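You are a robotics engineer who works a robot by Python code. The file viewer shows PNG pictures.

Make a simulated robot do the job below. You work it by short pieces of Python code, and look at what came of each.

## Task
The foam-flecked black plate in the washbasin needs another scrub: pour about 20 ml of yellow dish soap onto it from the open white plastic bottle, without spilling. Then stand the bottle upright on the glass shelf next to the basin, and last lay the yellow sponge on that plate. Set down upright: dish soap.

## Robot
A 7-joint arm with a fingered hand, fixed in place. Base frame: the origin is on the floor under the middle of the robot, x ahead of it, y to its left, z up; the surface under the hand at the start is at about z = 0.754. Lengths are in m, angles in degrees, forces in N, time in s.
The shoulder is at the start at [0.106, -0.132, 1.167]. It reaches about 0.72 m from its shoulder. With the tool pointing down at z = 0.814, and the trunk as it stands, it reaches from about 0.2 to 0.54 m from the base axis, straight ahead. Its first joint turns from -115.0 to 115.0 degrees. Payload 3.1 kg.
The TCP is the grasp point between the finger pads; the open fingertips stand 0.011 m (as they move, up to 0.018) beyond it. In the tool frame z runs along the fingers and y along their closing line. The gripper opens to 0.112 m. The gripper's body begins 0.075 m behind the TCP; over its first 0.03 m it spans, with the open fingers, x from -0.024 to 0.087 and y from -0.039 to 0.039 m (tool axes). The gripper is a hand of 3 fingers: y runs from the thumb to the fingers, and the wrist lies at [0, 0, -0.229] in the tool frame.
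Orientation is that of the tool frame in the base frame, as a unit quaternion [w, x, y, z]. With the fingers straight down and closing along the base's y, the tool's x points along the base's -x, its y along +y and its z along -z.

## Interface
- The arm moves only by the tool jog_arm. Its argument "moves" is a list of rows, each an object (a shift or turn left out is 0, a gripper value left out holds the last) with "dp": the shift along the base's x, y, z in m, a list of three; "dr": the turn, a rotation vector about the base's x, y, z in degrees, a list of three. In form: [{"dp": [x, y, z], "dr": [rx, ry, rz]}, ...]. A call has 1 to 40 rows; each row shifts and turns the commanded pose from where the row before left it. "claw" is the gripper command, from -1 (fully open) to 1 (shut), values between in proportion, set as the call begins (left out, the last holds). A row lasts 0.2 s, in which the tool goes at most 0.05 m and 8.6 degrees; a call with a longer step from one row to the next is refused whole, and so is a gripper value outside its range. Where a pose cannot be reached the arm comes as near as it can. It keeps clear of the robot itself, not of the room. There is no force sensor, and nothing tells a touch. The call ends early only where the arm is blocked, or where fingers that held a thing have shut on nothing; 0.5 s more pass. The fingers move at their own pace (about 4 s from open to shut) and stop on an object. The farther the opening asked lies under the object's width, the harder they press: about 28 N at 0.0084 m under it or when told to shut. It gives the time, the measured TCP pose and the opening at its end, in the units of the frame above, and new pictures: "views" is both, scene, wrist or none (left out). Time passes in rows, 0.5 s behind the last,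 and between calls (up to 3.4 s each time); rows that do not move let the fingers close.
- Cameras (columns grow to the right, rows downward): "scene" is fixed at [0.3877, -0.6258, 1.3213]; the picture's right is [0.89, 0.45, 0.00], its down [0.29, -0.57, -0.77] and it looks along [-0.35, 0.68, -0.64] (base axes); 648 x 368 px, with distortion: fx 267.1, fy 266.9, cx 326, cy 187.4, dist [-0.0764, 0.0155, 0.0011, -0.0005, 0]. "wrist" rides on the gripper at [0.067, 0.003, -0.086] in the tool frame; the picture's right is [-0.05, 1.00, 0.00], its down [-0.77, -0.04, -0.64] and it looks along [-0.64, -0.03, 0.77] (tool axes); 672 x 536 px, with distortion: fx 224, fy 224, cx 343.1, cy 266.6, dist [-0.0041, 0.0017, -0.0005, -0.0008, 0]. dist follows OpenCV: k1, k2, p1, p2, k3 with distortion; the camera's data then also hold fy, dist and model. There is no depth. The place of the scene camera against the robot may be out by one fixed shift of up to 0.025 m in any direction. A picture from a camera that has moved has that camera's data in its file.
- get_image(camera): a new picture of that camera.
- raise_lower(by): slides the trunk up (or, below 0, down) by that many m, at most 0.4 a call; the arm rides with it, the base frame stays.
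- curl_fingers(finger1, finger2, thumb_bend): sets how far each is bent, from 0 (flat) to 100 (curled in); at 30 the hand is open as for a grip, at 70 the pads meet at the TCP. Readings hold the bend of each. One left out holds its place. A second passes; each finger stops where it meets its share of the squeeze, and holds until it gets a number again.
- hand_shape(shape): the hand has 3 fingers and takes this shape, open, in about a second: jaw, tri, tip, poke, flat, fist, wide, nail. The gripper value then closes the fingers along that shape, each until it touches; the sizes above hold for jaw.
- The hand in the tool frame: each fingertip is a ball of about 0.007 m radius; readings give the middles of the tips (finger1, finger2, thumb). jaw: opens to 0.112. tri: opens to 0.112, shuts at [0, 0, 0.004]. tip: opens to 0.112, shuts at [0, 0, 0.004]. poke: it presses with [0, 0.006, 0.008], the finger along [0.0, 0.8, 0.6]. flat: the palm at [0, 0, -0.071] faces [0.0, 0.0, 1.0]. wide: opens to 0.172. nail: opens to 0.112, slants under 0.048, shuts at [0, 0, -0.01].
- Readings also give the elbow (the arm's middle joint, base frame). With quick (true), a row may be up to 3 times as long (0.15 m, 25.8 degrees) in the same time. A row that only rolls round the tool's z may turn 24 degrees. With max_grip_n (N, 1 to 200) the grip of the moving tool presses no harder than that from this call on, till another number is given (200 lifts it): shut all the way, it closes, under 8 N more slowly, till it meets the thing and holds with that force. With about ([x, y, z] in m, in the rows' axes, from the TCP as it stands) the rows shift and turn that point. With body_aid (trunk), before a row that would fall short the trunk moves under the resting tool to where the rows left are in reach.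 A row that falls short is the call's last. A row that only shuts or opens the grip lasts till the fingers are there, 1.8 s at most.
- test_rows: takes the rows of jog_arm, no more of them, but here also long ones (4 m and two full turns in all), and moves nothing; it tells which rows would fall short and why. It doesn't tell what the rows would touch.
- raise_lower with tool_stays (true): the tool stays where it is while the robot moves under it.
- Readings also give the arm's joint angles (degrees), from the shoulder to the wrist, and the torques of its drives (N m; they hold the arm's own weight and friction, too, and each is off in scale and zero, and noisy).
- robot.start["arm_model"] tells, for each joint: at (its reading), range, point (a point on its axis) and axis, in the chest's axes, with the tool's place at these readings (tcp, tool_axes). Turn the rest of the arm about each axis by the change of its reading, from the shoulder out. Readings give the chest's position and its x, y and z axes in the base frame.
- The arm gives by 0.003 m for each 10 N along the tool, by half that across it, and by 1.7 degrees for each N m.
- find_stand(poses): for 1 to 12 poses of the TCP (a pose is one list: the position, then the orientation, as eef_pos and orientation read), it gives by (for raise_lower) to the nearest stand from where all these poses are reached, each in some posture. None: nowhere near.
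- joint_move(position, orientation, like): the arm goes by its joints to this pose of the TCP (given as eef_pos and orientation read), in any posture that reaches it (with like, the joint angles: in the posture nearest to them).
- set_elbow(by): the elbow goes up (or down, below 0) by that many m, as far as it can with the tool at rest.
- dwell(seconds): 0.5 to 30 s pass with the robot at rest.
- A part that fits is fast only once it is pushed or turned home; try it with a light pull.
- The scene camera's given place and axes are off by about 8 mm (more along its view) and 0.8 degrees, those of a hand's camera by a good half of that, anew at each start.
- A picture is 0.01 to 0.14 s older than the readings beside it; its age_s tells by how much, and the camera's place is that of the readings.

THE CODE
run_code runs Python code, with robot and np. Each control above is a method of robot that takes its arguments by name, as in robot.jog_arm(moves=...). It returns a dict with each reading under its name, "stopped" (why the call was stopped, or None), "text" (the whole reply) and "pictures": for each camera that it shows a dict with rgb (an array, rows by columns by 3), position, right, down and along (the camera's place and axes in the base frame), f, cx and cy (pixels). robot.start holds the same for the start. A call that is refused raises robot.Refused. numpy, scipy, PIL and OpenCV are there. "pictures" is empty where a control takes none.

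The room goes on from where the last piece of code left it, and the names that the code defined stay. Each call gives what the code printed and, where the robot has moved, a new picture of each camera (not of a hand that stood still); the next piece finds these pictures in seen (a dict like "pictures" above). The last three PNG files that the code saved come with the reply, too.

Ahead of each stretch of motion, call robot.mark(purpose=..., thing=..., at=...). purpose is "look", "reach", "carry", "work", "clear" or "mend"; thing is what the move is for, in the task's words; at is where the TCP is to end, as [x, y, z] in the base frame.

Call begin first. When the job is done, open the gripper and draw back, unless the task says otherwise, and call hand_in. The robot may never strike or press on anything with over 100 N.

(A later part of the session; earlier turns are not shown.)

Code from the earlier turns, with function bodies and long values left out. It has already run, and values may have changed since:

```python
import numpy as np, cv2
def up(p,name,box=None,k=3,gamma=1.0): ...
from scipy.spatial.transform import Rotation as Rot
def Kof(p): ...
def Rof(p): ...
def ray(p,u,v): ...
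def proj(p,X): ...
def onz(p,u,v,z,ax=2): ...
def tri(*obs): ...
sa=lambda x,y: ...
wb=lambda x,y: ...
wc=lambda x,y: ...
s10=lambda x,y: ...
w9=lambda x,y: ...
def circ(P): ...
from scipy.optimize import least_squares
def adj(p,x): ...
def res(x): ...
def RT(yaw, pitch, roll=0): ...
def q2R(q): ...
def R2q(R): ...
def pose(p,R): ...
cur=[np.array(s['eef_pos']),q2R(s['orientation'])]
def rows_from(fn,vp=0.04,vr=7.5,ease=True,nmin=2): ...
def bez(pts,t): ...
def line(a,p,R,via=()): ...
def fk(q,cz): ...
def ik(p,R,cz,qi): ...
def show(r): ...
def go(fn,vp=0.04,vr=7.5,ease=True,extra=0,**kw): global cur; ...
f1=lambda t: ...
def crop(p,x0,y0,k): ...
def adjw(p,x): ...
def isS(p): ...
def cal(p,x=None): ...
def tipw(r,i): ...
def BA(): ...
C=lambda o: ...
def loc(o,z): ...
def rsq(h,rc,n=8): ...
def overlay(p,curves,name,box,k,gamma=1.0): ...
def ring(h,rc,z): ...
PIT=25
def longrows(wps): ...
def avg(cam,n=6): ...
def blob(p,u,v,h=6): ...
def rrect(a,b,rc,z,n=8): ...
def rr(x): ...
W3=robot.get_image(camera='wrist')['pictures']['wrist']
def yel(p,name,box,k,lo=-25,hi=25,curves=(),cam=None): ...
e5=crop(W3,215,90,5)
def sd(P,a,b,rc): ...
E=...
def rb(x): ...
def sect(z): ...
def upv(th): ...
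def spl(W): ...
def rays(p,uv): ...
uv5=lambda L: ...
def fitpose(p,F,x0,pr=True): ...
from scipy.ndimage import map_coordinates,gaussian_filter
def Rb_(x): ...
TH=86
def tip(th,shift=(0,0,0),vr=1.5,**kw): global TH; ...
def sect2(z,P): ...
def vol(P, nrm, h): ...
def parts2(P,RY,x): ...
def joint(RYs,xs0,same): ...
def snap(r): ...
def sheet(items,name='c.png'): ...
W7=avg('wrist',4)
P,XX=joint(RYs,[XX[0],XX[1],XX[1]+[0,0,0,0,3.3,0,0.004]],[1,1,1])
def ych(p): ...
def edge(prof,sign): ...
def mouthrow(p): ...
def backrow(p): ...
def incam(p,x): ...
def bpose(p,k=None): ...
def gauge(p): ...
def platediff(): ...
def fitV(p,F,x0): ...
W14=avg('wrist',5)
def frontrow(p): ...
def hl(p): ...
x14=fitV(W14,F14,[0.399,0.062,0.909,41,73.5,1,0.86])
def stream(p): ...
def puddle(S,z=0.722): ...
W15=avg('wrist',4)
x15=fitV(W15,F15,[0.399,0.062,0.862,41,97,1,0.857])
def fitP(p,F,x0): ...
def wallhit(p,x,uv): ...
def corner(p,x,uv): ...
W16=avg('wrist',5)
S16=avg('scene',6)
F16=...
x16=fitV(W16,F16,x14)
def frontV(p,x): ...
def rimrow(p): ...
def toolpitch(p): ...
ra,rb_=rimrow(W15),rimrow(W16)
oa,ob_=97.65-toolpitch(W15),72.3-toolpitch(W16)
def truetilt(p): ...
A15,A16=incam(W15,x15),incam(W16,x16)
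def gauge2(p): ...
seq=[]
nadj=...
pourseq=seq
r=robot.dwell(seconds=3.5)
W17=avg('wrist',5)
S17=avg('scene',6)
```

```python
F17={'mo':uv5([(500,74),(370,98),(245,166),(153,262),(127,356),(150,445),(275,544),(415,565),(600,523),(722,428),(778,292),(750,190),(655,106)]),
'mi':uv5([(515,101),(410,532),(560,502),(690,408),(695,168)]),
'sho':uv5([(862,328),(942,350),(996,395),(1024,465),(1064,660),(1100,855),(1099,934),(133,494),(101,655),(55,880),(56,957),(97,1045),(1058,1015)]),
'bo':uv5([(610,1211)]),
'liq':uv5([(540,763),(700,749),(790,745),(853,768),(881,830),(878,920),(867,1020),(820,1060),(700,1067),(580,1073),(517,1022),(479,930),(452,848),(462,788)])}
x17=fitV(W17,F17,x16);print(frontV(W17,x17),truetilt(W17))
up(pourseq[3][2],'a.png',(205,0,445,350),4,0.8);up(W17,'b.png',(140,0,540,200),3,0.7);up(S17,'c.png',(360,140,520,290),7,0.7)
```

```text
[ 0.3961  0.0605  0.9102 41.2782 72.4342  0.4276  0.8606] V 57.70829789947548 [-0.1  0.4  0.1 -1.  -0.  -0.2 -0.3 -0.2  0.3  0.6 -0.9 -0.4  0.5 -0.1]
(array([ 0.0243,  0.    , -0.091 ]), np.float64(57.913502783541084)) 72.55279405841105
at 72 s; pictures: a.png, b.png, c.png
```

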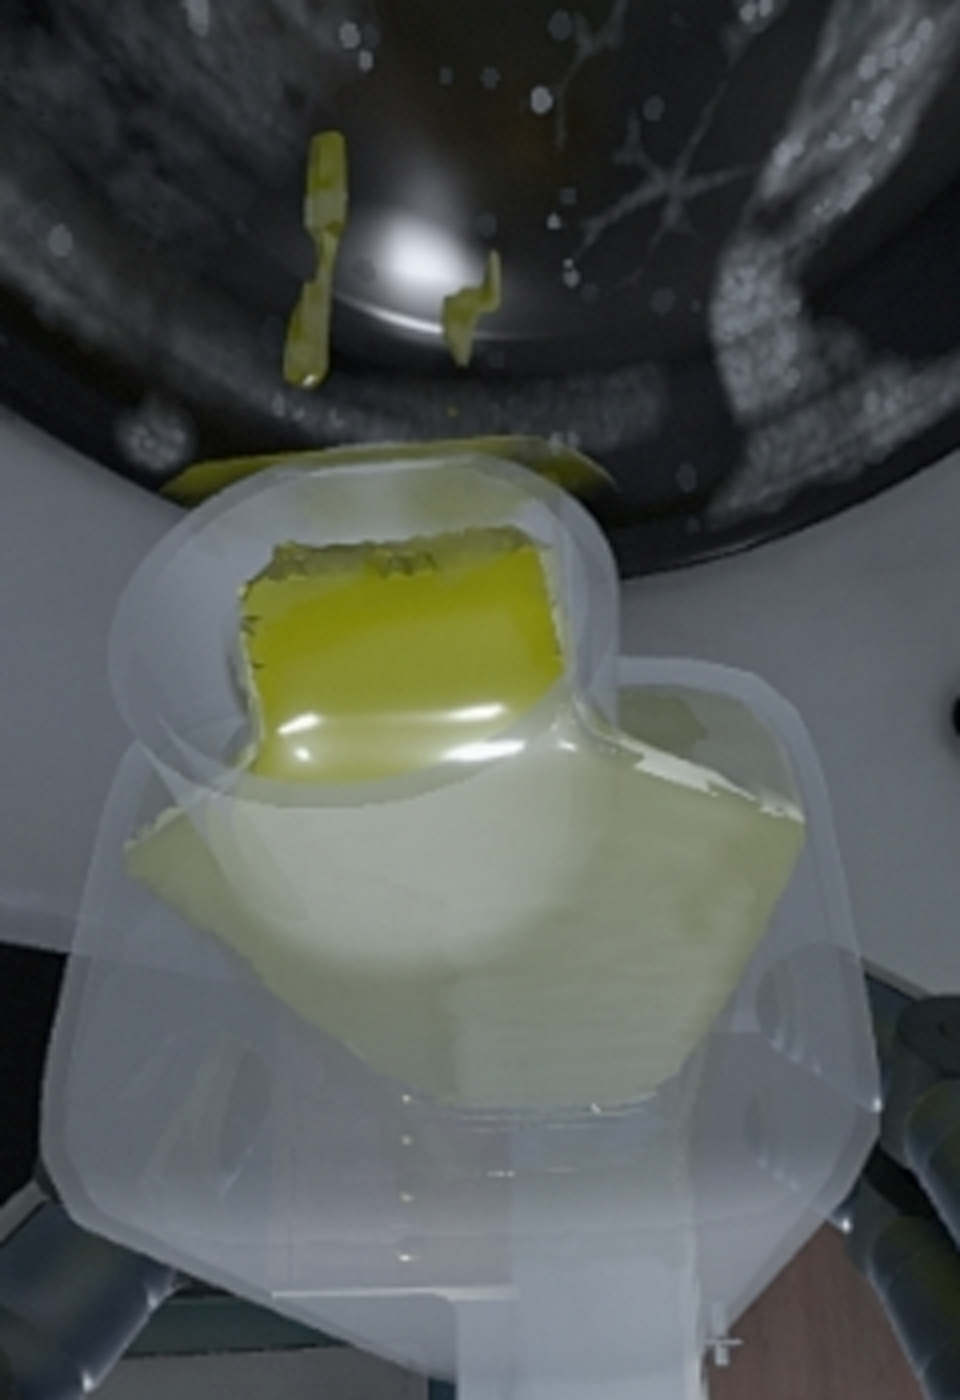

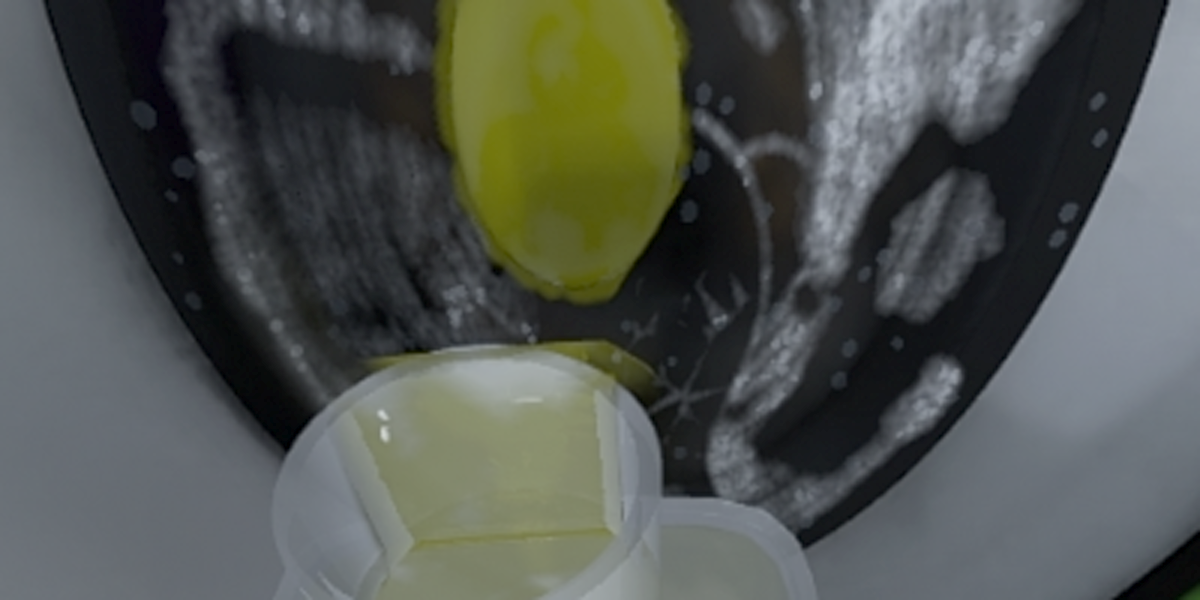

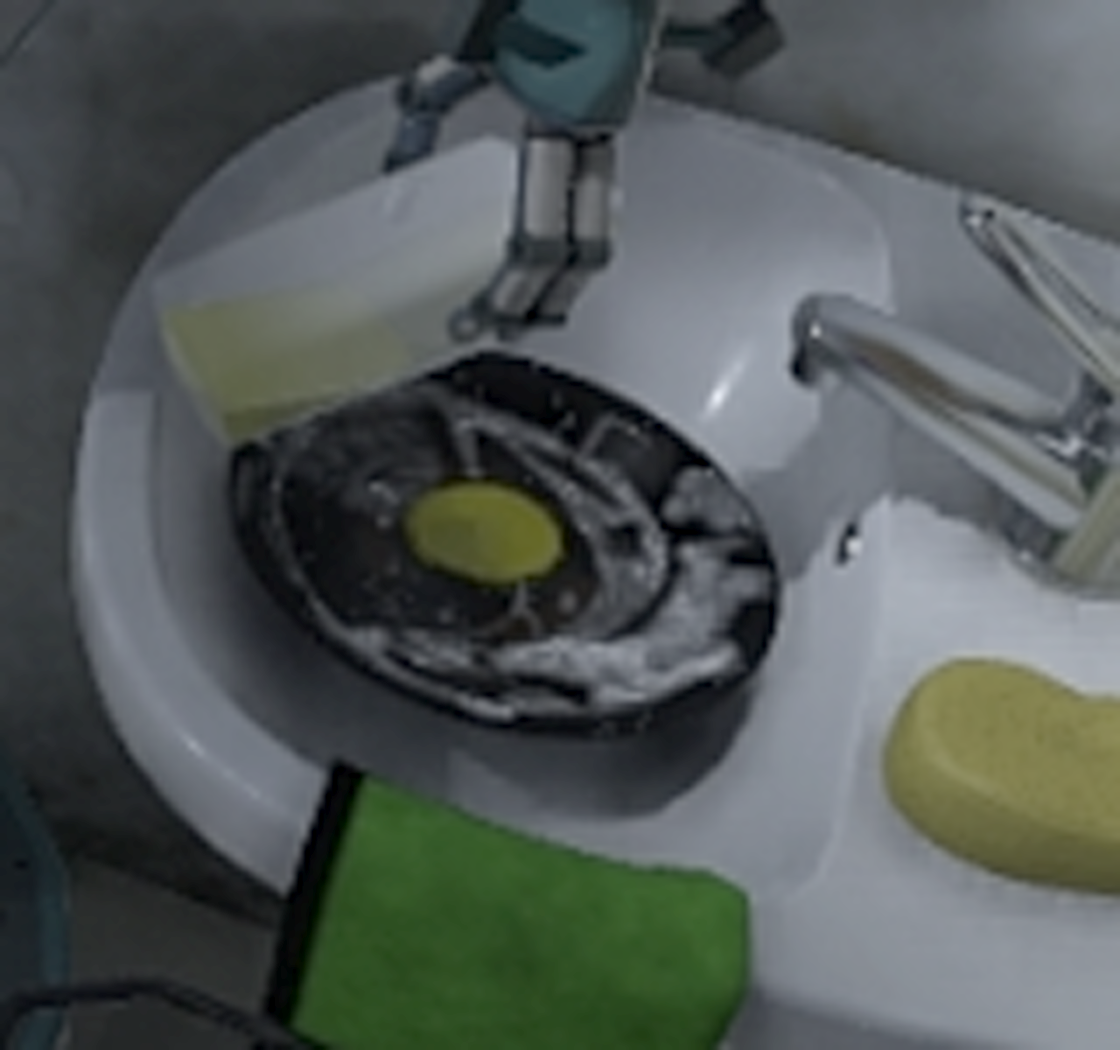

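```python
def bpose2(p):
    k=(rimrow(p)-ra)/(rb_-ra);c=cal(p);Rc=Rot.from_matrix(Rof(c).T);rv=(A16[1]*A15[1].inv()).as_rotvec()*[1,0,0]
    return c['position']+Rc.apply(A15[0]+k*(A16[0]-A15[0])),(Rc*Rot.from_rotvec(k*rv)*A15[1]).as_matrix()
def gauge3(p,pr=False):
    o_,M=bpose2(p);y=gaussian_filter(ych(p),1.0);out=[];pts=[]
    for sgn in(-1,1):
        xs_=[]
        for z in (-0.04,-0.05,-0.06,-0.07):
            xx=np.arange(-0.004,0.0225,0.0003);a,b,c=sect2(np.array(z),P);yy=b-c+np.sqrt(c*c-np.maximum(xx-(a-c),0)**2)
            pr_=0
            for dz in(-0.003,0,0.003):
                uv=proj(cal(p),np.c_[xx,sgn*yy,np.full(len(xx),z+dz)]@M.T+o_);pr_=pr_+map_coordinates(y,uv.T[::-1],order=1)
            e=edge(gaussian_filter(pr_,2),1);xs_.append(xx[0]+0.0003*e)
        out.append(xs_)
    xm=np.mean(out,0);o,d=rays(p,[[345.5,backrow(p)]]);ob=(o-o_)@M;db=d[0]@M;B=ob+db*(P['a']-P['t']-ob[0])/db[0]
    A=np.array([xm.mean(),0,-0.055]);sl=np.degrees(np.arctan2(B[0]-A[0],A[2]-B[2]));n=upv(90+sl)
    if pr:print((np.array(out)*1000).round(1).tolist())
    return dict(Vs=round(float(vol(P,n,n@A)),1),Vh=round(float(vol(P,M[2],M[2]@A)),1),slope=round(float(sl),1),x=round(float(A[0]*1000),1),zb=round(float(B[2]),3))
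for p,lab in [(W7,67),(W15,61)]+[(q[2],q[0]) for q in pourseq]:print(lab,gauge3(p,True))
n=upv(99.93)
from scipy.optimize import brentq
hc=brentq(lambda d:vol(P,n,n@[P['ri'],0,P['zni']]+d)-57.9,0,0.02);print(hc)
for th in (101,102,103,104,105,106):
    n=upv(th);print(th,round(vol(P,n,n@[P['ri'],0,P['zni']]+hc),1),brentq(lambda d:vol(P,n,n@[P['ri'],0,P['zni']]+d)-57.9,0,0.03))
```

```text
[[12.4, 13.6, 15.2, 16.3], [15.2, 16.0, 16.4, 16.7]]
67 {'Vs': 46.8, 'Vh': 52.2, 'slope': 4.2, 'x': 15.2, 'zb': -0.178}
[[9.8, 11.5, 13.3, 15.6], [11.4, 13.9, 16.0, 16.4]]
61 {'Vs': 47.0, 'Vh': 47.3, 'slope': 7.8, 'x': 13.5, 'zb': -0.134}
[[11.7, 13.6, 16.0, 16.8], [13.5, 16.1, 17.2, 17.3]]
63.7 {'Vs': 44.9, 'Vh': 34.3, 'slope': 4.5, 'x': 15.3, 'zb': -0.17}
[[10.3, 12.3, 14.5, 16.5], [12.0, 14.5, 16.3, 17.3]]
64.3 {'Vs': 47.5, 'Vh': 39.9, 'slope': 5.8, 'x': 14.2, 'zb': -0.154}
[[10.2, 12.3, 14.5, 16.6], [11.9, 14.3, 16.5, 17.3]]
64.9 {'Vs': 45.0, 'Vh': 40.0, 'slope': 6.6, 'x': 14.2, 'zb': -0.142}
[[10.2, 12.3, 14.5, 16.6], [11.7, 14.2, 16.4, 17.3]]
65.6 {'Vs': 42.5, 'Vh': 40.2, 'slope': 7.9, 'x': 14.1, 'zb': -0.128}
[[10.3, 12.2, 14.4, 16.6], [11.8, 14.1, 16.3, 17.3]]
66.2 {'Vs': 42.5, 'Vh': 40.3, 'slope': 7.9, 'x': 14.1, 'zb': -0.128}
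[[10.3, 12.2, 14.4, 16.6], [11.8, 14.2, 16.4, 17.3]]
66.7 {'Vs': 42.4, 'Vh': 40.2, 'slope': 8.0, 'x': 14.1, 'zb': -0.128}
0.007316915045595657
101 51.5 0.00832556820212696
102 46.6 0.00921733867230082
103 42.5 0.010065531537379388
104 39.0 0.010874927714476101
105 35.9 0.011649090037021614
106 33.3 0.012391056031956527
at 72 s; pictures: none, as the robot has not moved
```

```python
robot.mark(purpose='work',thing='pour dish soap onto the black plate',at=[0.354,0.018,0.874])
seq=[]
r=tip(105.1,shift=(-0.003,-0.003,-0.049),vr=4.5);snap(r)
for i in range(10):
    w=seq[-1][2];g=gauge3(w);print(seq[-1][0],round(truetilt(w),2),round(backrow(w),1),g,stream(w),puddle(seq[-1][3]))
    if i>=3 and g['Vs']<33.5: break
    if i>=3 and stream(w)==0 and abs(backrow(w)-backrow(seq[-2][2]))<0.5: break
    r=robot.dwell(seconds=0.5);snap(r)
r=tip(76,shift=(0.003,0.003,0.049),vr=6)
sheet([seq[1],seq[len(seq)//2],seq[-1]]);pourseq2=seq
r=robot.dwell(seconds=3.5)
W18=avg('wrist',5);S18=avg('scene',6);print(frontrow(W18),rimrow(W18),puddle(S18))
def autoV(p):
    o_,M=bpose2(p);x=np.r_[o_,Rot.from_matrix(M).as_euler('ZYZ',degrees=True)];return x[4],frontV(p,x)
print(autoV(W16),autoV(W17),autoV(W18))
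up(W18,'a.png',(205,100,445,350),5,0.9);yel(W18,'b.png',(205,100,445,350),5,-20,30)
```

```text
{'stopped': None, 'clock': 74.4, 'eef_pos': [0.3507, 0.0176, 0.8719], 'gripper_width': 0.0574, 'joint angles': [-58.5, 60.3, 43.2, 106.2, -27.9, 65.8, 68.0], 'joint torques': [-0.87, 0.47, -8.18, -1.79, -0.22, 0.53, 0.06], 'chest position': [0.001, 0.0023, 1.0772]}
err [-0.0001  0.0025 -0.0004] [ 0.04  0.26 -0.07]
74.4 103.52 286.7 {'Vs': 42.6, 'Vh': 34.7, 'slope': 5.2, 'x': 15.2, 'zb': -0.156} 701 (31.6, [0.395, 0.062])
75.0 103.71 279.8 {'Vs': 39.4, 'Vh': 35.1, 'slope': 6.4, 'x': 15.1, 'zb': -0.138} 1246 (32.0, [0.395, 0.062])
75.6 103.69 268.8 {'Vs': 35.7, 'Vh': 34.8, 'slope': 8.6, 'x': 15.1, 'zb': -0.116} 1084 (51.0, [0.394, 0.059])
76.2 103.72 261.4 {'Vs': 31.5, 'Vh': 32.0, 'slope': 10.0, 'x': 15.8, 'zb': -0.103} 1031 (63.6, [0.393, 0.057])
{'stopped': None, 'clock': 78.0, 'eef_pos': [0.3498, 0.0166, 0.8896], 'gripper_width': 0.0574, 'joint angles': [-60.3, 77.6, 20.4, 126.7, -14.5, 39.7, 44.4], 'joint torques': [-0.13, 0.21, -5.99, -2.27, -0.04, 0.15, 0.0], 'chest position': [0.0004, 0.002, 1.0772]}
err [-0.0004  0.0014  0.0011] [-0.01 -0.01  0.18]
[(75.0, 105.1), (75.6, 105.1), (76.2, 105.1)]
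253.82836122945702 195.1983426292167 (111.2, [0.393, 0.055])
(np.float64(72.30101214469252), (array([ 0.0243,  0.    , -0.0892]), np.float64(60.99395999798805))) (np.float64(72.55473625158743), (array([ 0.0243,  0.    , -0.0907]), np.float64(57.92513759375452))) (np.float64(74.63238705729388), (array([ 0.0243,  0.    , -0.0937]), np.float64(47.1435044005364)))
at 82 s; pictures: scene, wrist, c.png, a.png, b.png
```

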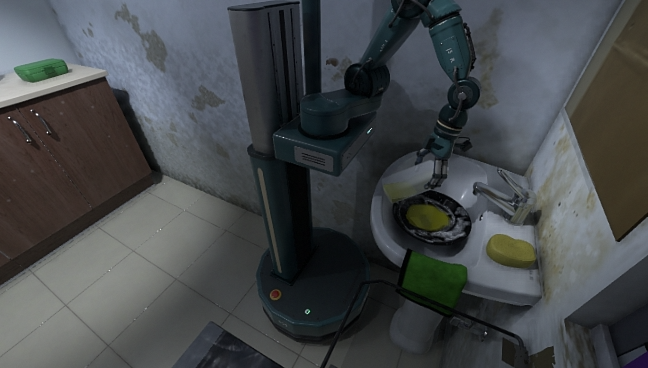

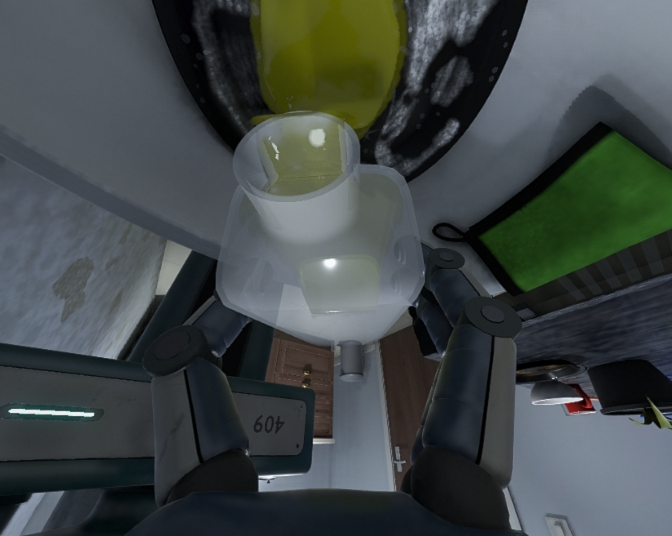

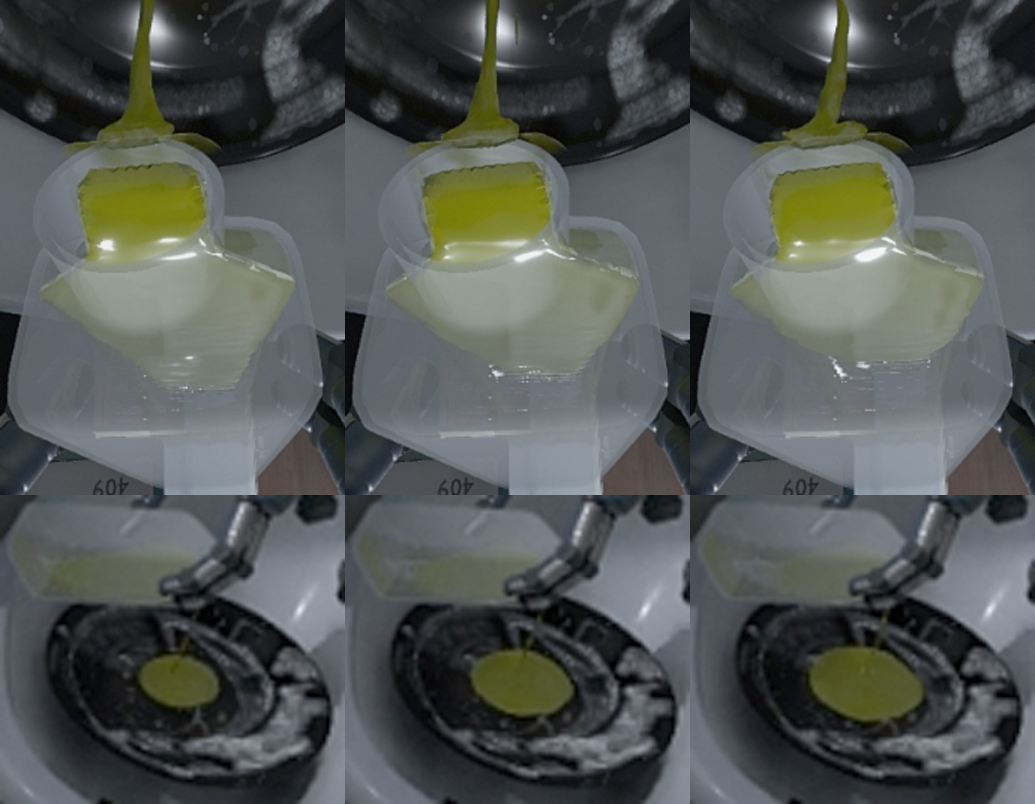

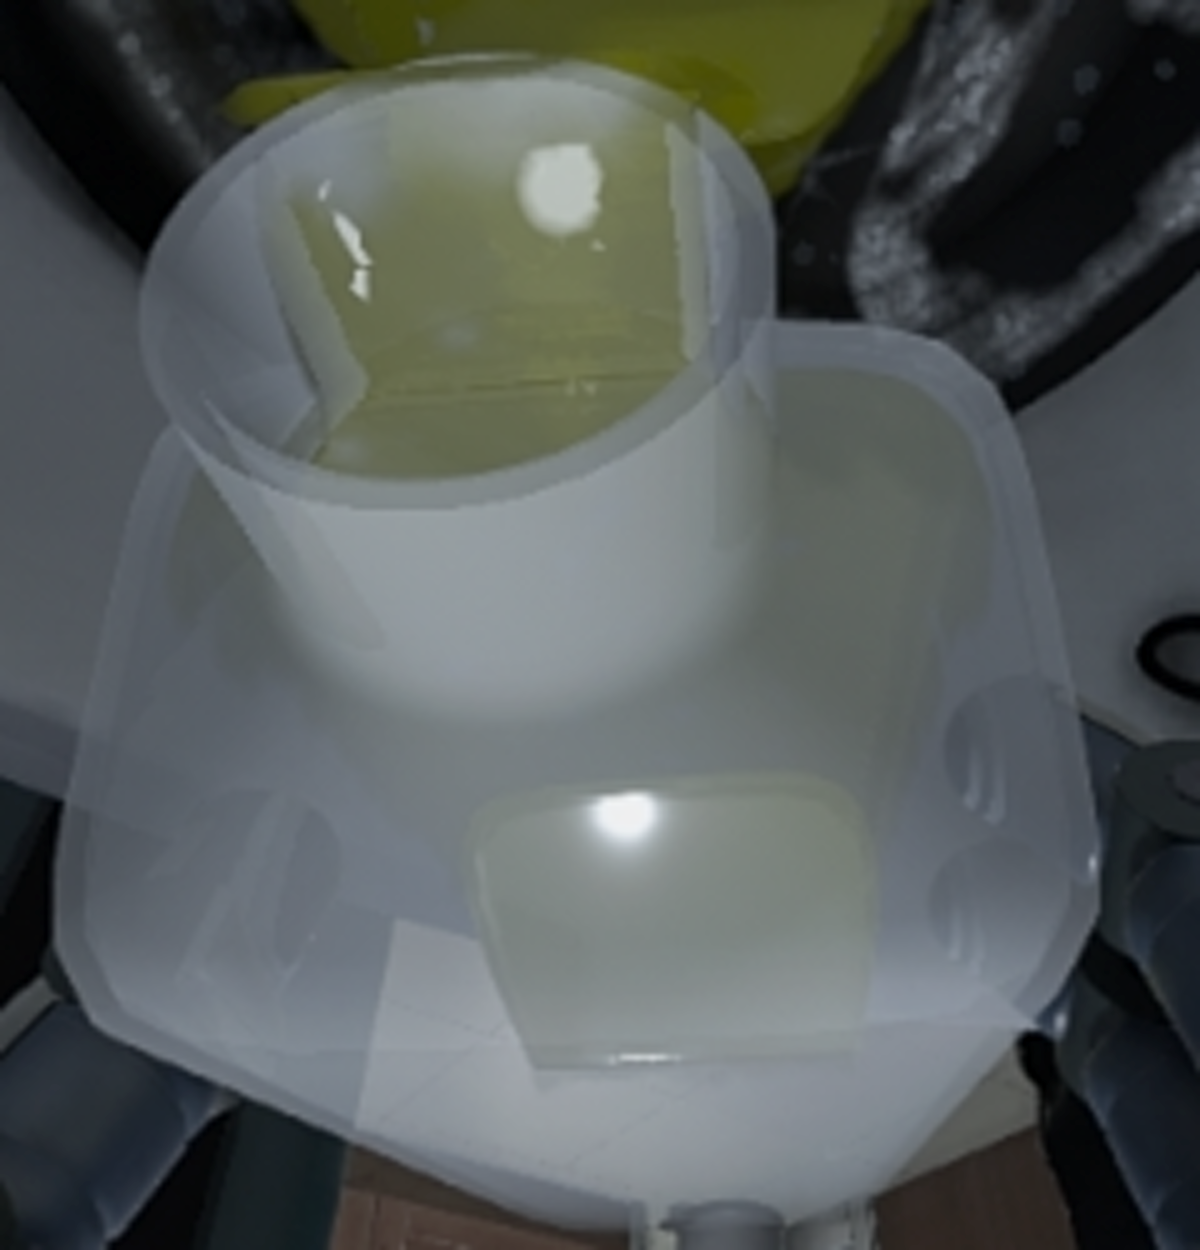

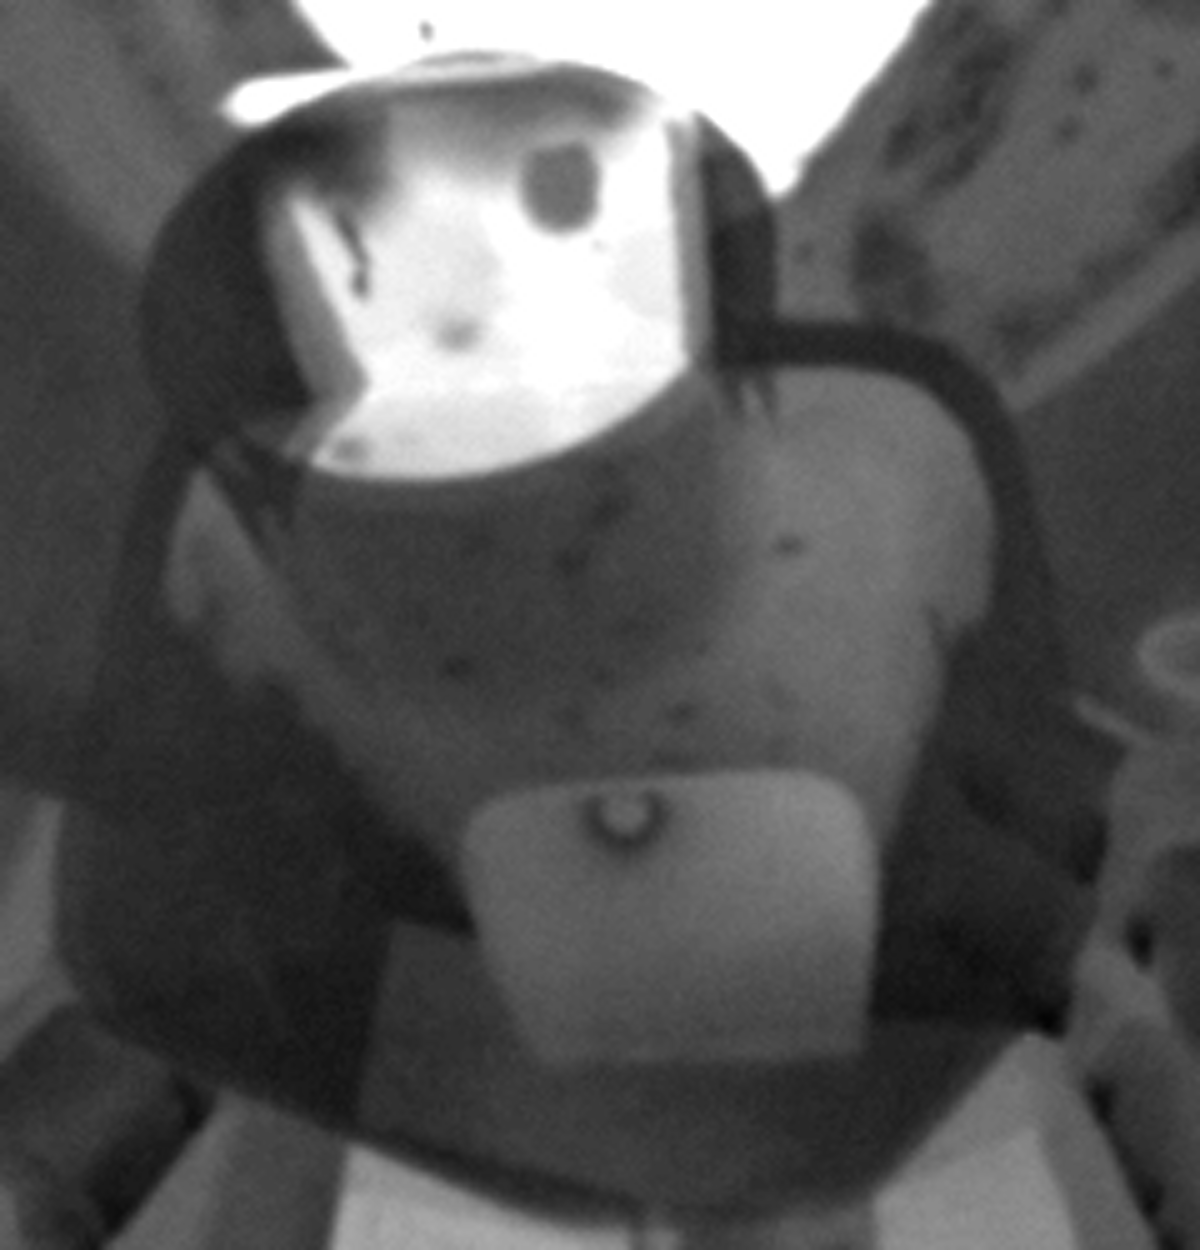

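```python
F18={'mo':uv5([(505,53),(375,74),(250,140),(162,232),(140,315),(162,402),(278,492),(420,511),(600,473),(722,388),(776,262),(750,166),(655,82)]),
'mi':uv5([(515,79),(410,480),(560,452),(685,368)]),
'sho':uv5([(860,321),(940,342),(994,386),(1023,458),(1064,660),(1098,850),(1099,915),(133,483),(100,650),(55,870),(56,935),(95,1022),(1057,995)]),
'bo':uv5([(610,1229),(720,1228)]),
'liq':uv5([(550,785),(700,773),(790,769),(850,791),(877,850),(874,930),(866,1015),(820,1054),(700,1061),(580,1067),(520,1020),(487,940),(465,862),(475,808)])}
x18=fitV(W18,F18,x17);print(frontV(W18,x18),fitP(W18,F18,x18))
for p,x in((W14,x14),(W16,x16),(W17,x17),(W18,x18)):
    row=300+edge(ych(p)[300:325,345:365].mean(1),-1);o,d=rays(p,[[354.5,row]]);M=Rb_(x).as_matrix();ob=(o-x[:3])@M;db=d[0]@M;X=ob+db*(P['zb']-ob[2])/db[2];X[1]=0
    Fx=frontV(p,x)[0];sl=np.degrees(np.arctan2(Fx[0]-X[0],Fx[2]-X[2]));n=upv(90-sl)
    print(round(row,1),round(vol(P,M[2],M[2]@X-P['m']),1),round(90-sl,2),round(vol(P,n,n@X-P['m']),1))
up(S18,'a.png',(340,130,560,330),5,0.7);up(W18,'b.png',None,2,0.7)
r18=r
```

```text
[ 0.3971  0.0601  0.9078 41.0747 74.0833  0.4069  0.8592] V 46.03354793508302 [ 0.1  0.4  0.  -0.8  0.2 -0.4 -0.2 -0.1  0.3  0.6 -1.2 -0.7  0.1 -0.2]
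(array([ 0.0243,  0.    , -0.0958]), np.float64(46.214107299651985)) [ 0.39710727  0.06012154  0.90781253 40.94433723 74.07276887  0.91944285]
315.1 68.3 72.99 67.7
313.8 64.2 71.89 62.7
312.9 60.3 72.08 59.1
311.8 49.1 73.6 47.6
at 82 s; pictures: a.png, b.png
```

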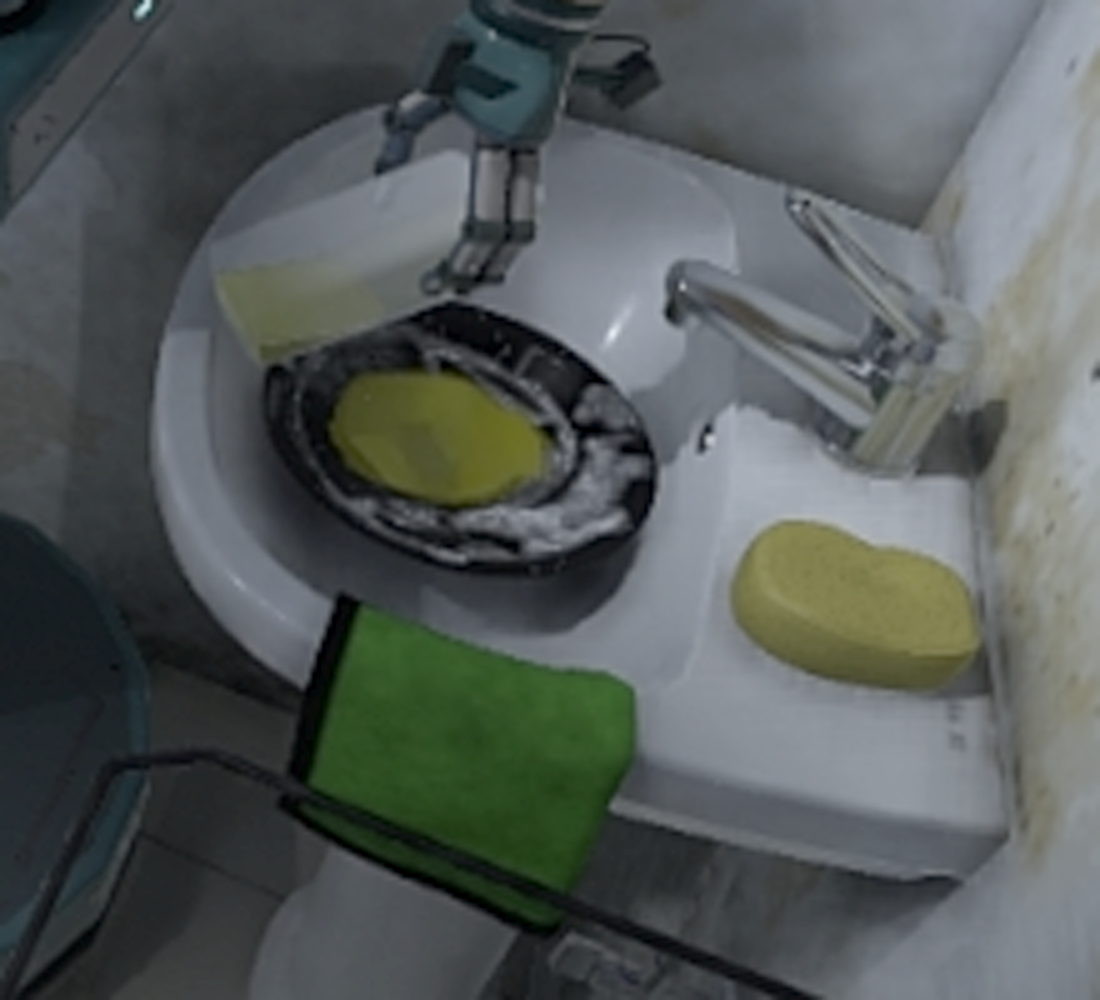

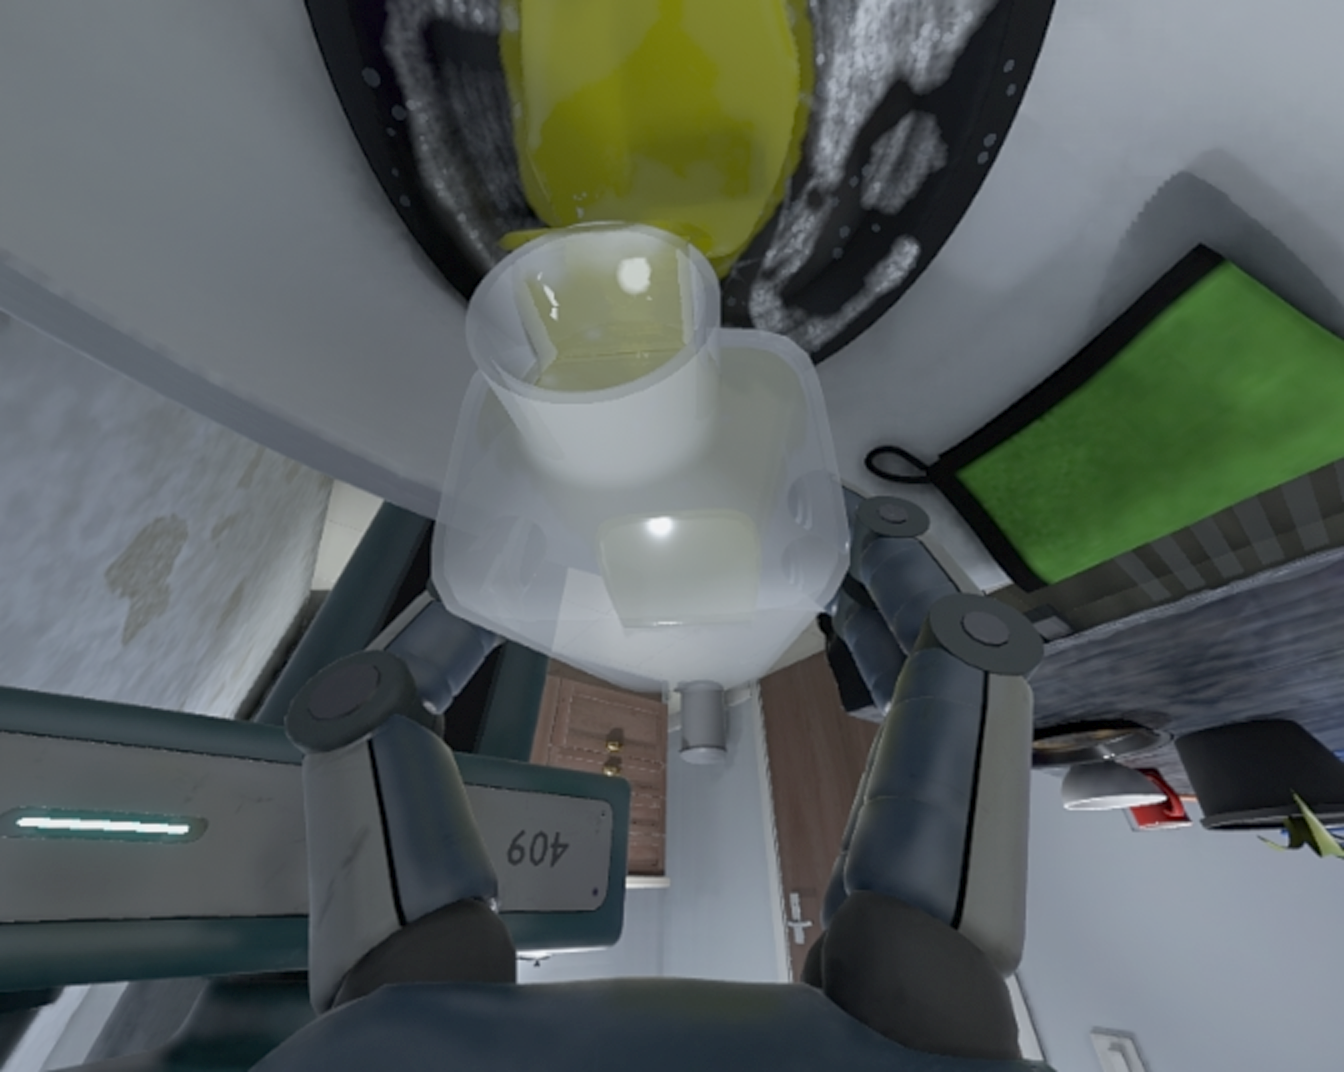

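```python
for n,q in [('glass front left',(375,385)),('glass front right',(940,352)),('back left',(545,975)),('back right',(915,965)),('disc',(652,938)),('clamp',(470,390)),('strip mid',(455,680))]:print(n,onz(*C(wc(*q)),0.755).round(3))
print('counter at wall',onz(*C(wc(500,1020)),0.65,0).round(3),onz(*C(wc(100,1030)),0.65,0).round(3))
print('sill',onz(*C(wc(600,1170)),0.65,0).round(3))
SH=np.array([0.475,-0.355,0.86])
fS=spl([[*cur[0],40,PIT+76],[0.362,0.005,0.95,34,PIT+48],[0.40,-0.10,0.985,18,PIT+18],[0.45,-0.27,0.985,-2,PIT+2],[0.472,-0.345,0.945,-8,PIT],[0.475,-0.355,0.885,-8,PIT]])
rows,end=rows_from(fS,0.032,6.5);r2,_=rows_from(line(end,SH-[0,0,0.005],end[1]),0.02)
print(len(rows),robot.test_rows(moves=rows+r2)['text'])
```

```text
glass front left [ 0.329 -0.483  0.755]
glass front right [ 0.328 -0.25   0.755]
back left [ 0.62  -0.473  0.755]
back right [ 0.623 -0.244  0.755]
disc [ 0.597 -0.403  0.755]
clamp [ 0.332 -0.444  0.755]
strip mid [ 0.445 -0.482  0.755]
counter at wall [ 0.65  -0.507  0.76 ] [ 0.65  -0.771  0.755]
sill [ 0.65  -0.422  0.896]
22 every row is in reach
fingertips at the last pose, as now bent (base frame): [[0.477, -0.389, 0.863], [0.469, -0.387, 0.845], [0.482, -0.316, 0.854]]
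at 82 s; pictures: scene, wrist
```

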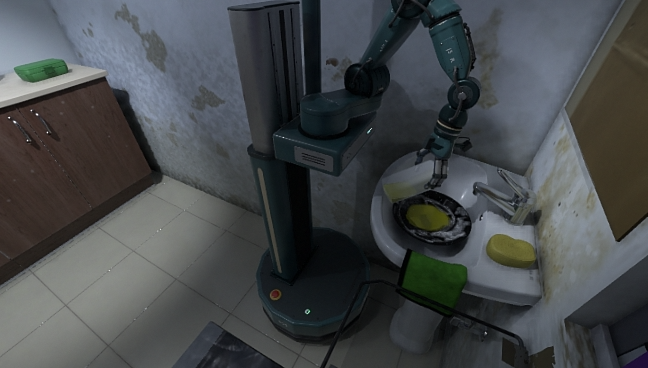

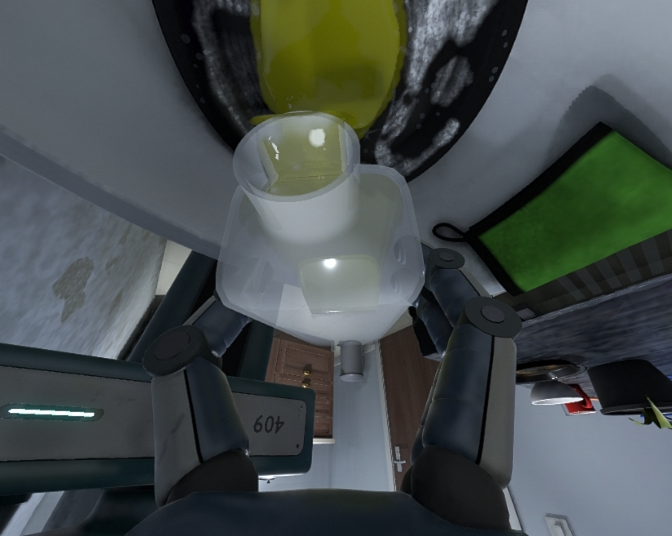

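```python
robot.mark(purpose='carry',thing='dish soap bottle',at=[float(v) for v in SH])
r=go(fS,0.032,6.5)
W19=avg('wrist',3);S19=avg('scene',4);r19=r
up(W19,'a.png',(205,100,445,350),5,1.0);up(S19,'b.png',(330,170,600,368),5,0.7)
```

```text
{'stopped': None, 'clock': 87.4, 'eef_pos': [0.4746, -0.3549, 0.8835], 'gripper_width': 0.0574, 'joint angles': [-16.8, 95.3, 62.5, 85.4, 92.1, 58.6, -54.5], 'joint torques': [-0.89, 0.54, -10.55, -2.53, 0.37, 0.79, -0.02], 'chest position': [0.0011, 0.0002, 1.0764]}
err [-0.0004  0.0001 -0.0015] [-0.35  0.16  0.02]
at 87 s; pictures: scene, wrist, a.png, b.png
```

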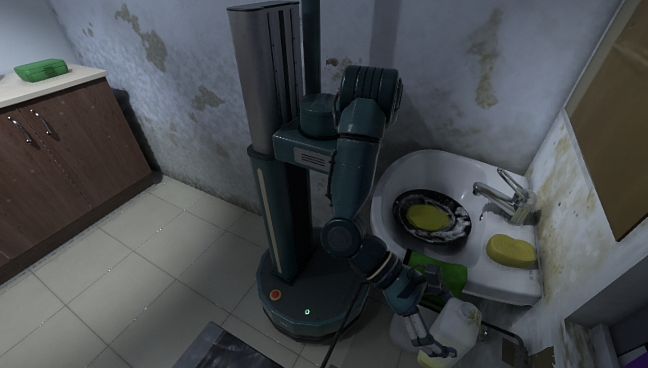

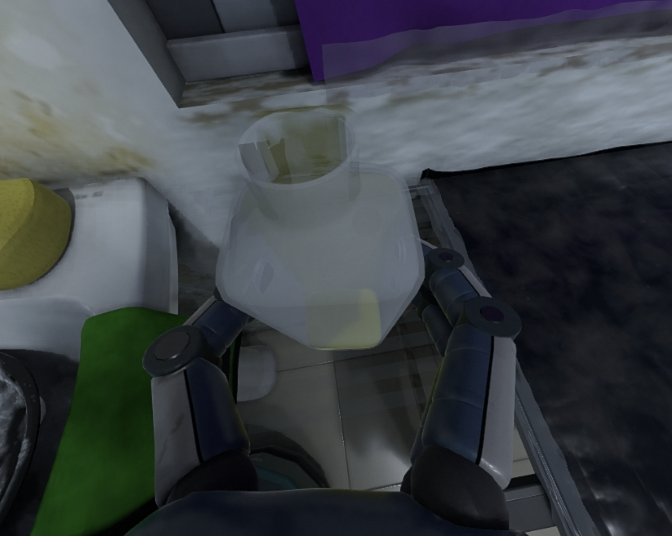

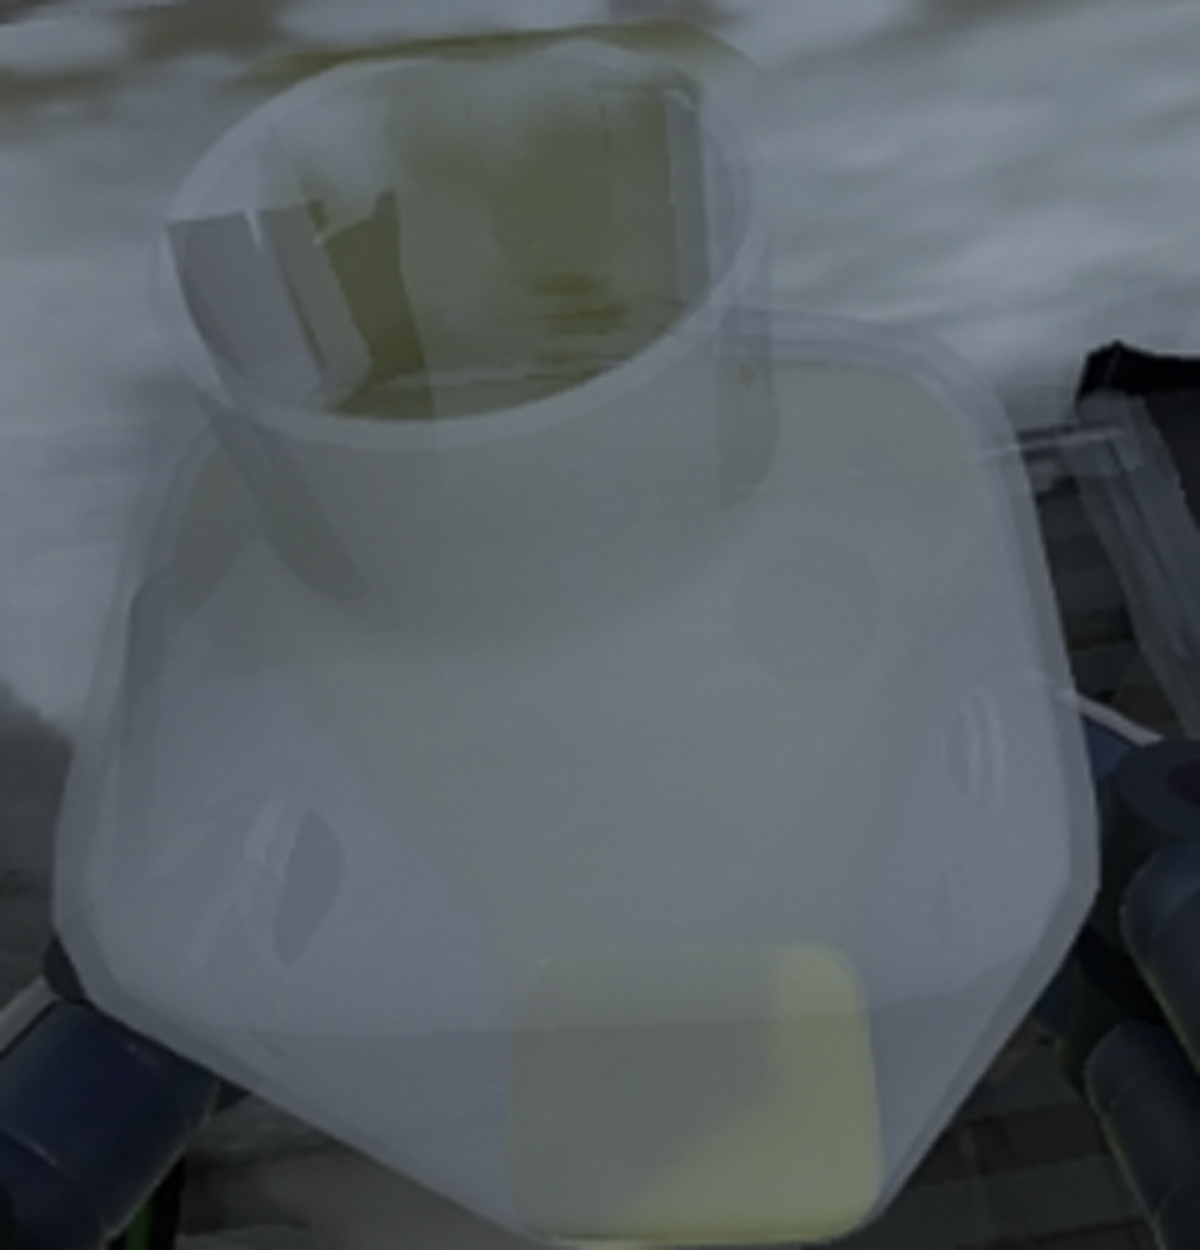

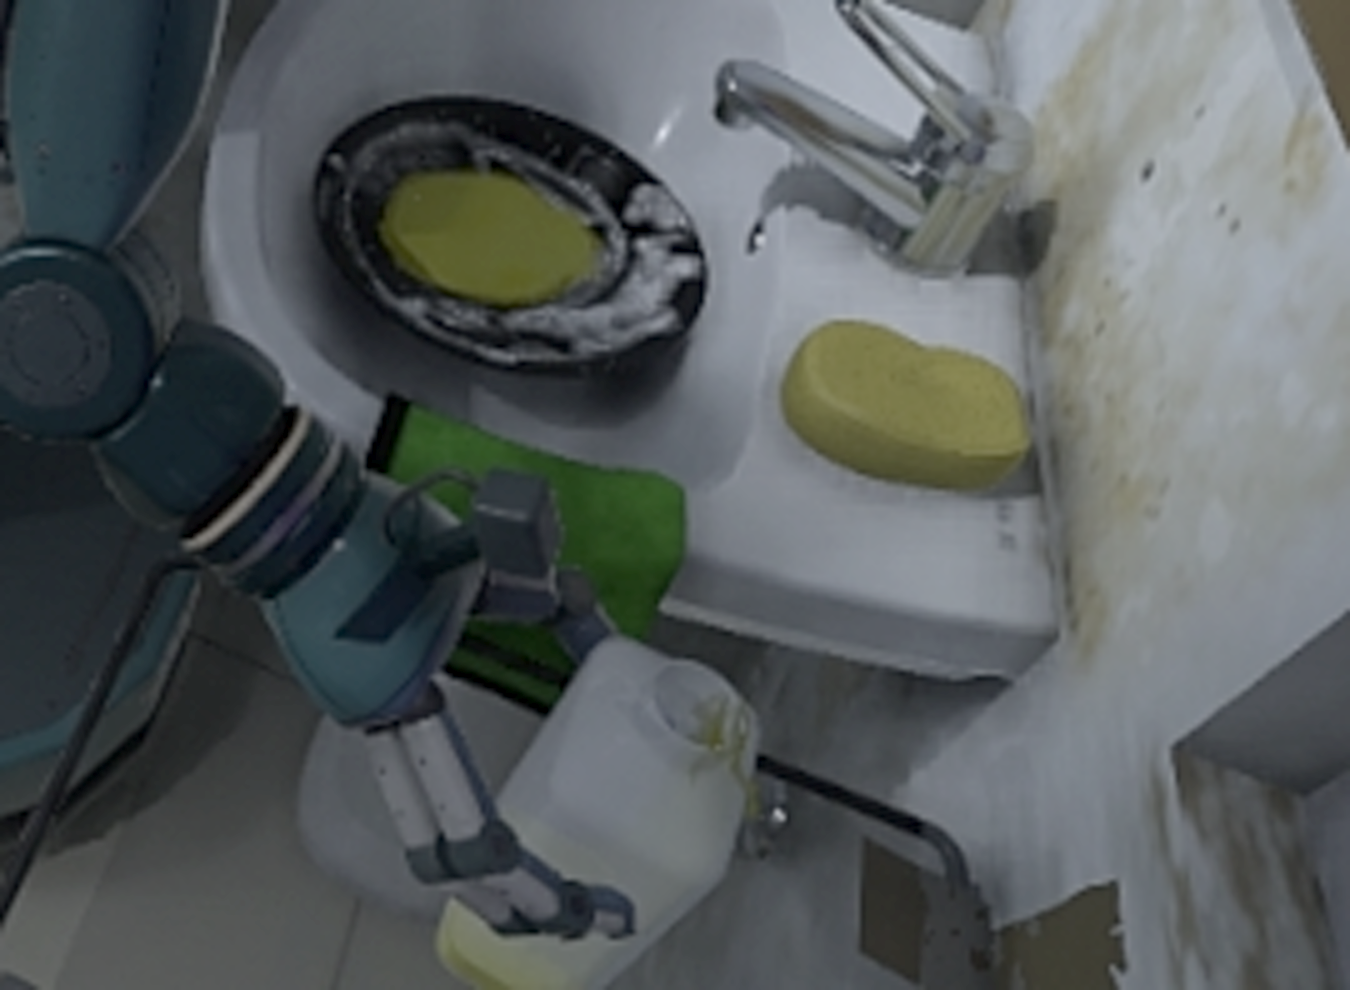

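```python
F19={'mo':uv5([(380,58),(250,122),(172,205),(157,275),(190,380),(290,437),(420,447),(600,410),(720,335),(771,220),(745,125)]),
'mi':uv5([(400,421),(560,392),(690,310),(168,228),(215,360),(590,57)]),
'sho':uv5([(850,312),(940,333),(992,380),(1022,450),(1064,660),(1097,820),(1099,888),(100,630),(55,835),(55,910),(92,1000),(1058,965)]),
'bo':uv5([(620,1252),(760,1249)])}
def fitU(p,F,x0):
    RY={k:rays(p,v) for k,v in F.items()}
    import warnings
    def conv(y):
        with warnings.catch_warnings():
            warnings.simplefilter('ignore');return np.r_[y[:3],Rot.from_euler('ZYX',y[3:],degrees=True).as_euler('ZYZ',degrees=True)]
    o=least_squares(lambda y:np.concatenate(list(parts2(P,RY,conv(y)).values())),x0,x_scale='jac',loss='soft_l1');return o.x
y19=fitU(W19,F19,[0.478,-0.352,0.95,-8,1,-1]);print(y19.round(4))
F3={k:np.array([o[1:] for o in E[k] if o[0] is W3]) for k in('mo','mi','sho')};F3['bo']=np.array([e5(600,1281)[1:],e5(740,1277)[1:]])
y3=fitU(W3,F3,[0.605,0.173,0.994,25,1,-1]);print(y3.round(4))
print('disc',tri(C(wc(652,938)),C((W19,*uv5([(808,608)])[0]))),'counter corner',tri(C(wc(527,1026)),C((W19,*uv5([(1090,352)])[0]))))
print('win',tri(C(wc(932,1133)),C((W19,178,106.5))))
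```

```text
[ 0.4746 -0.3508  0.95   -6.9408  0.4162 -1.6015]
[ 0.6048  0.1722  0.996  25.1015 -0.8181  0.2104]
disc (array([ 0.6124, -0.4072,  0.7291]), [0.0009, 0.0009]) counter corner (array([ 0.6498, -0.4871,  0.7683]), [0.0009, 0.0009])
win (array([ 0.6497, -0.2479,  0.8755]), [0.001, 0.001])
at 87 s; pictures: none, as the robot has not moved
```

```python
def shiftof(p,ref,box=(255,165,350,200)):
    f=lambda q:cv2.Sobel(gaussian_filter(q['rgb'].astype(np.float32).mean(2),1),cv2.CV_32F,0,1)
    T=f(ref)[box[1]:box[3],box[0]:box[2]];I=f(p)[box[1]-20:box[3]+20,box[0]-15:box[2]+15]
    m=cv2.matchTemplate(I,T,cv2.TM_CCOEFF_NORMED);m=cv2.resize(m,None,fx=5,fy=5,interpolation=cv2.INTER_CUBIC);j,i=np.unravel_index(m.argmax(),m.shape);return round((i-2)/5-15,1),round((j-2)/5-20,1),round(float(m.max()),2)
Rp=Rot.from_euler('ZYX',[-8,-0.9,1.7],degrees=True)*RT(0,PIT)
z=0.8635;dn=[]
for i in range(5):
    r=go(line(cur,[0.475,-0.355,z],Rp),0.006,ease=(i==0))
    w=robot.get_image(camera='wrist')['pictures']['wrist'];sh=shiftof(w,W19);print('shift',sh);dn.append(w)
    if abs(sh[1])>1.5 or abs(sh[0])>1.5: break
    z-=0.003
up(w,'a.png',(205,100,445,360),4,1.0)
```

```text
{'stopped': None, 'clock': 89.1, 'eef_pos': [0.4745, -0.3519, 0.8643], 'gripper_width': 0.0574, 'joint angles': [-15.3, 94.2, 66.9, 83.5, 93.3, 60.4, -55.6], 'joint torques': [-0.13, -0.08, -10.62, -2.98, 0.44, 0.83, -0.02], 'chest position': [0.001, 0.0002, 1.0764]}
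err [-0.0005  0.0031  0.0008] [ 0.01 -0.09  0.06]
shift (np.float64(0.2), np.float64(-0.2), 0.97)
{'stopped': None, 'clock': 89.8, 'eef_pos': [0.474, -0.3542, 0.8622], 'gripper_width': 0.0573, 'joint angles': [-15.1, 94.1, 67.4, 83.3, 93.3, 60.5, -55.9], 'joint torques': [0.03, -0.13, -9.86, -2.69, 0.22, 0.63, 0.05], 'chest position': [0.001, 0.0002, 1.0764]}
err [-0.001   0.0008  0.0017] [-0.16 -0.17  0.1 ]
shift (np.float64(-0.4), np.float64(-0.6), 0.97)
{'stopped': None, 'clock': 90.3, 'eef_pos': [0.4743, -0.3547, 0.8618], 'gripper_width': 0.0573, 'joint angles': [-15.1, 94.1, 67.7, 83.1, 93.5, 60.6, -56.3], 'joint torques': [0.66, 0.43, -6.89, -1.37, -0.26, -0.72, 0.09], 'chest position': [0.0009, 0.0008, 1.0772]}
err [-0.0007  0.0003  0.0043] [-0.33 -0.32  0.12]
shift (np.float64(-2.4), np.float64(-3.6), 0.91)
at 90 s; pictures: scene, wrist, a.png
```

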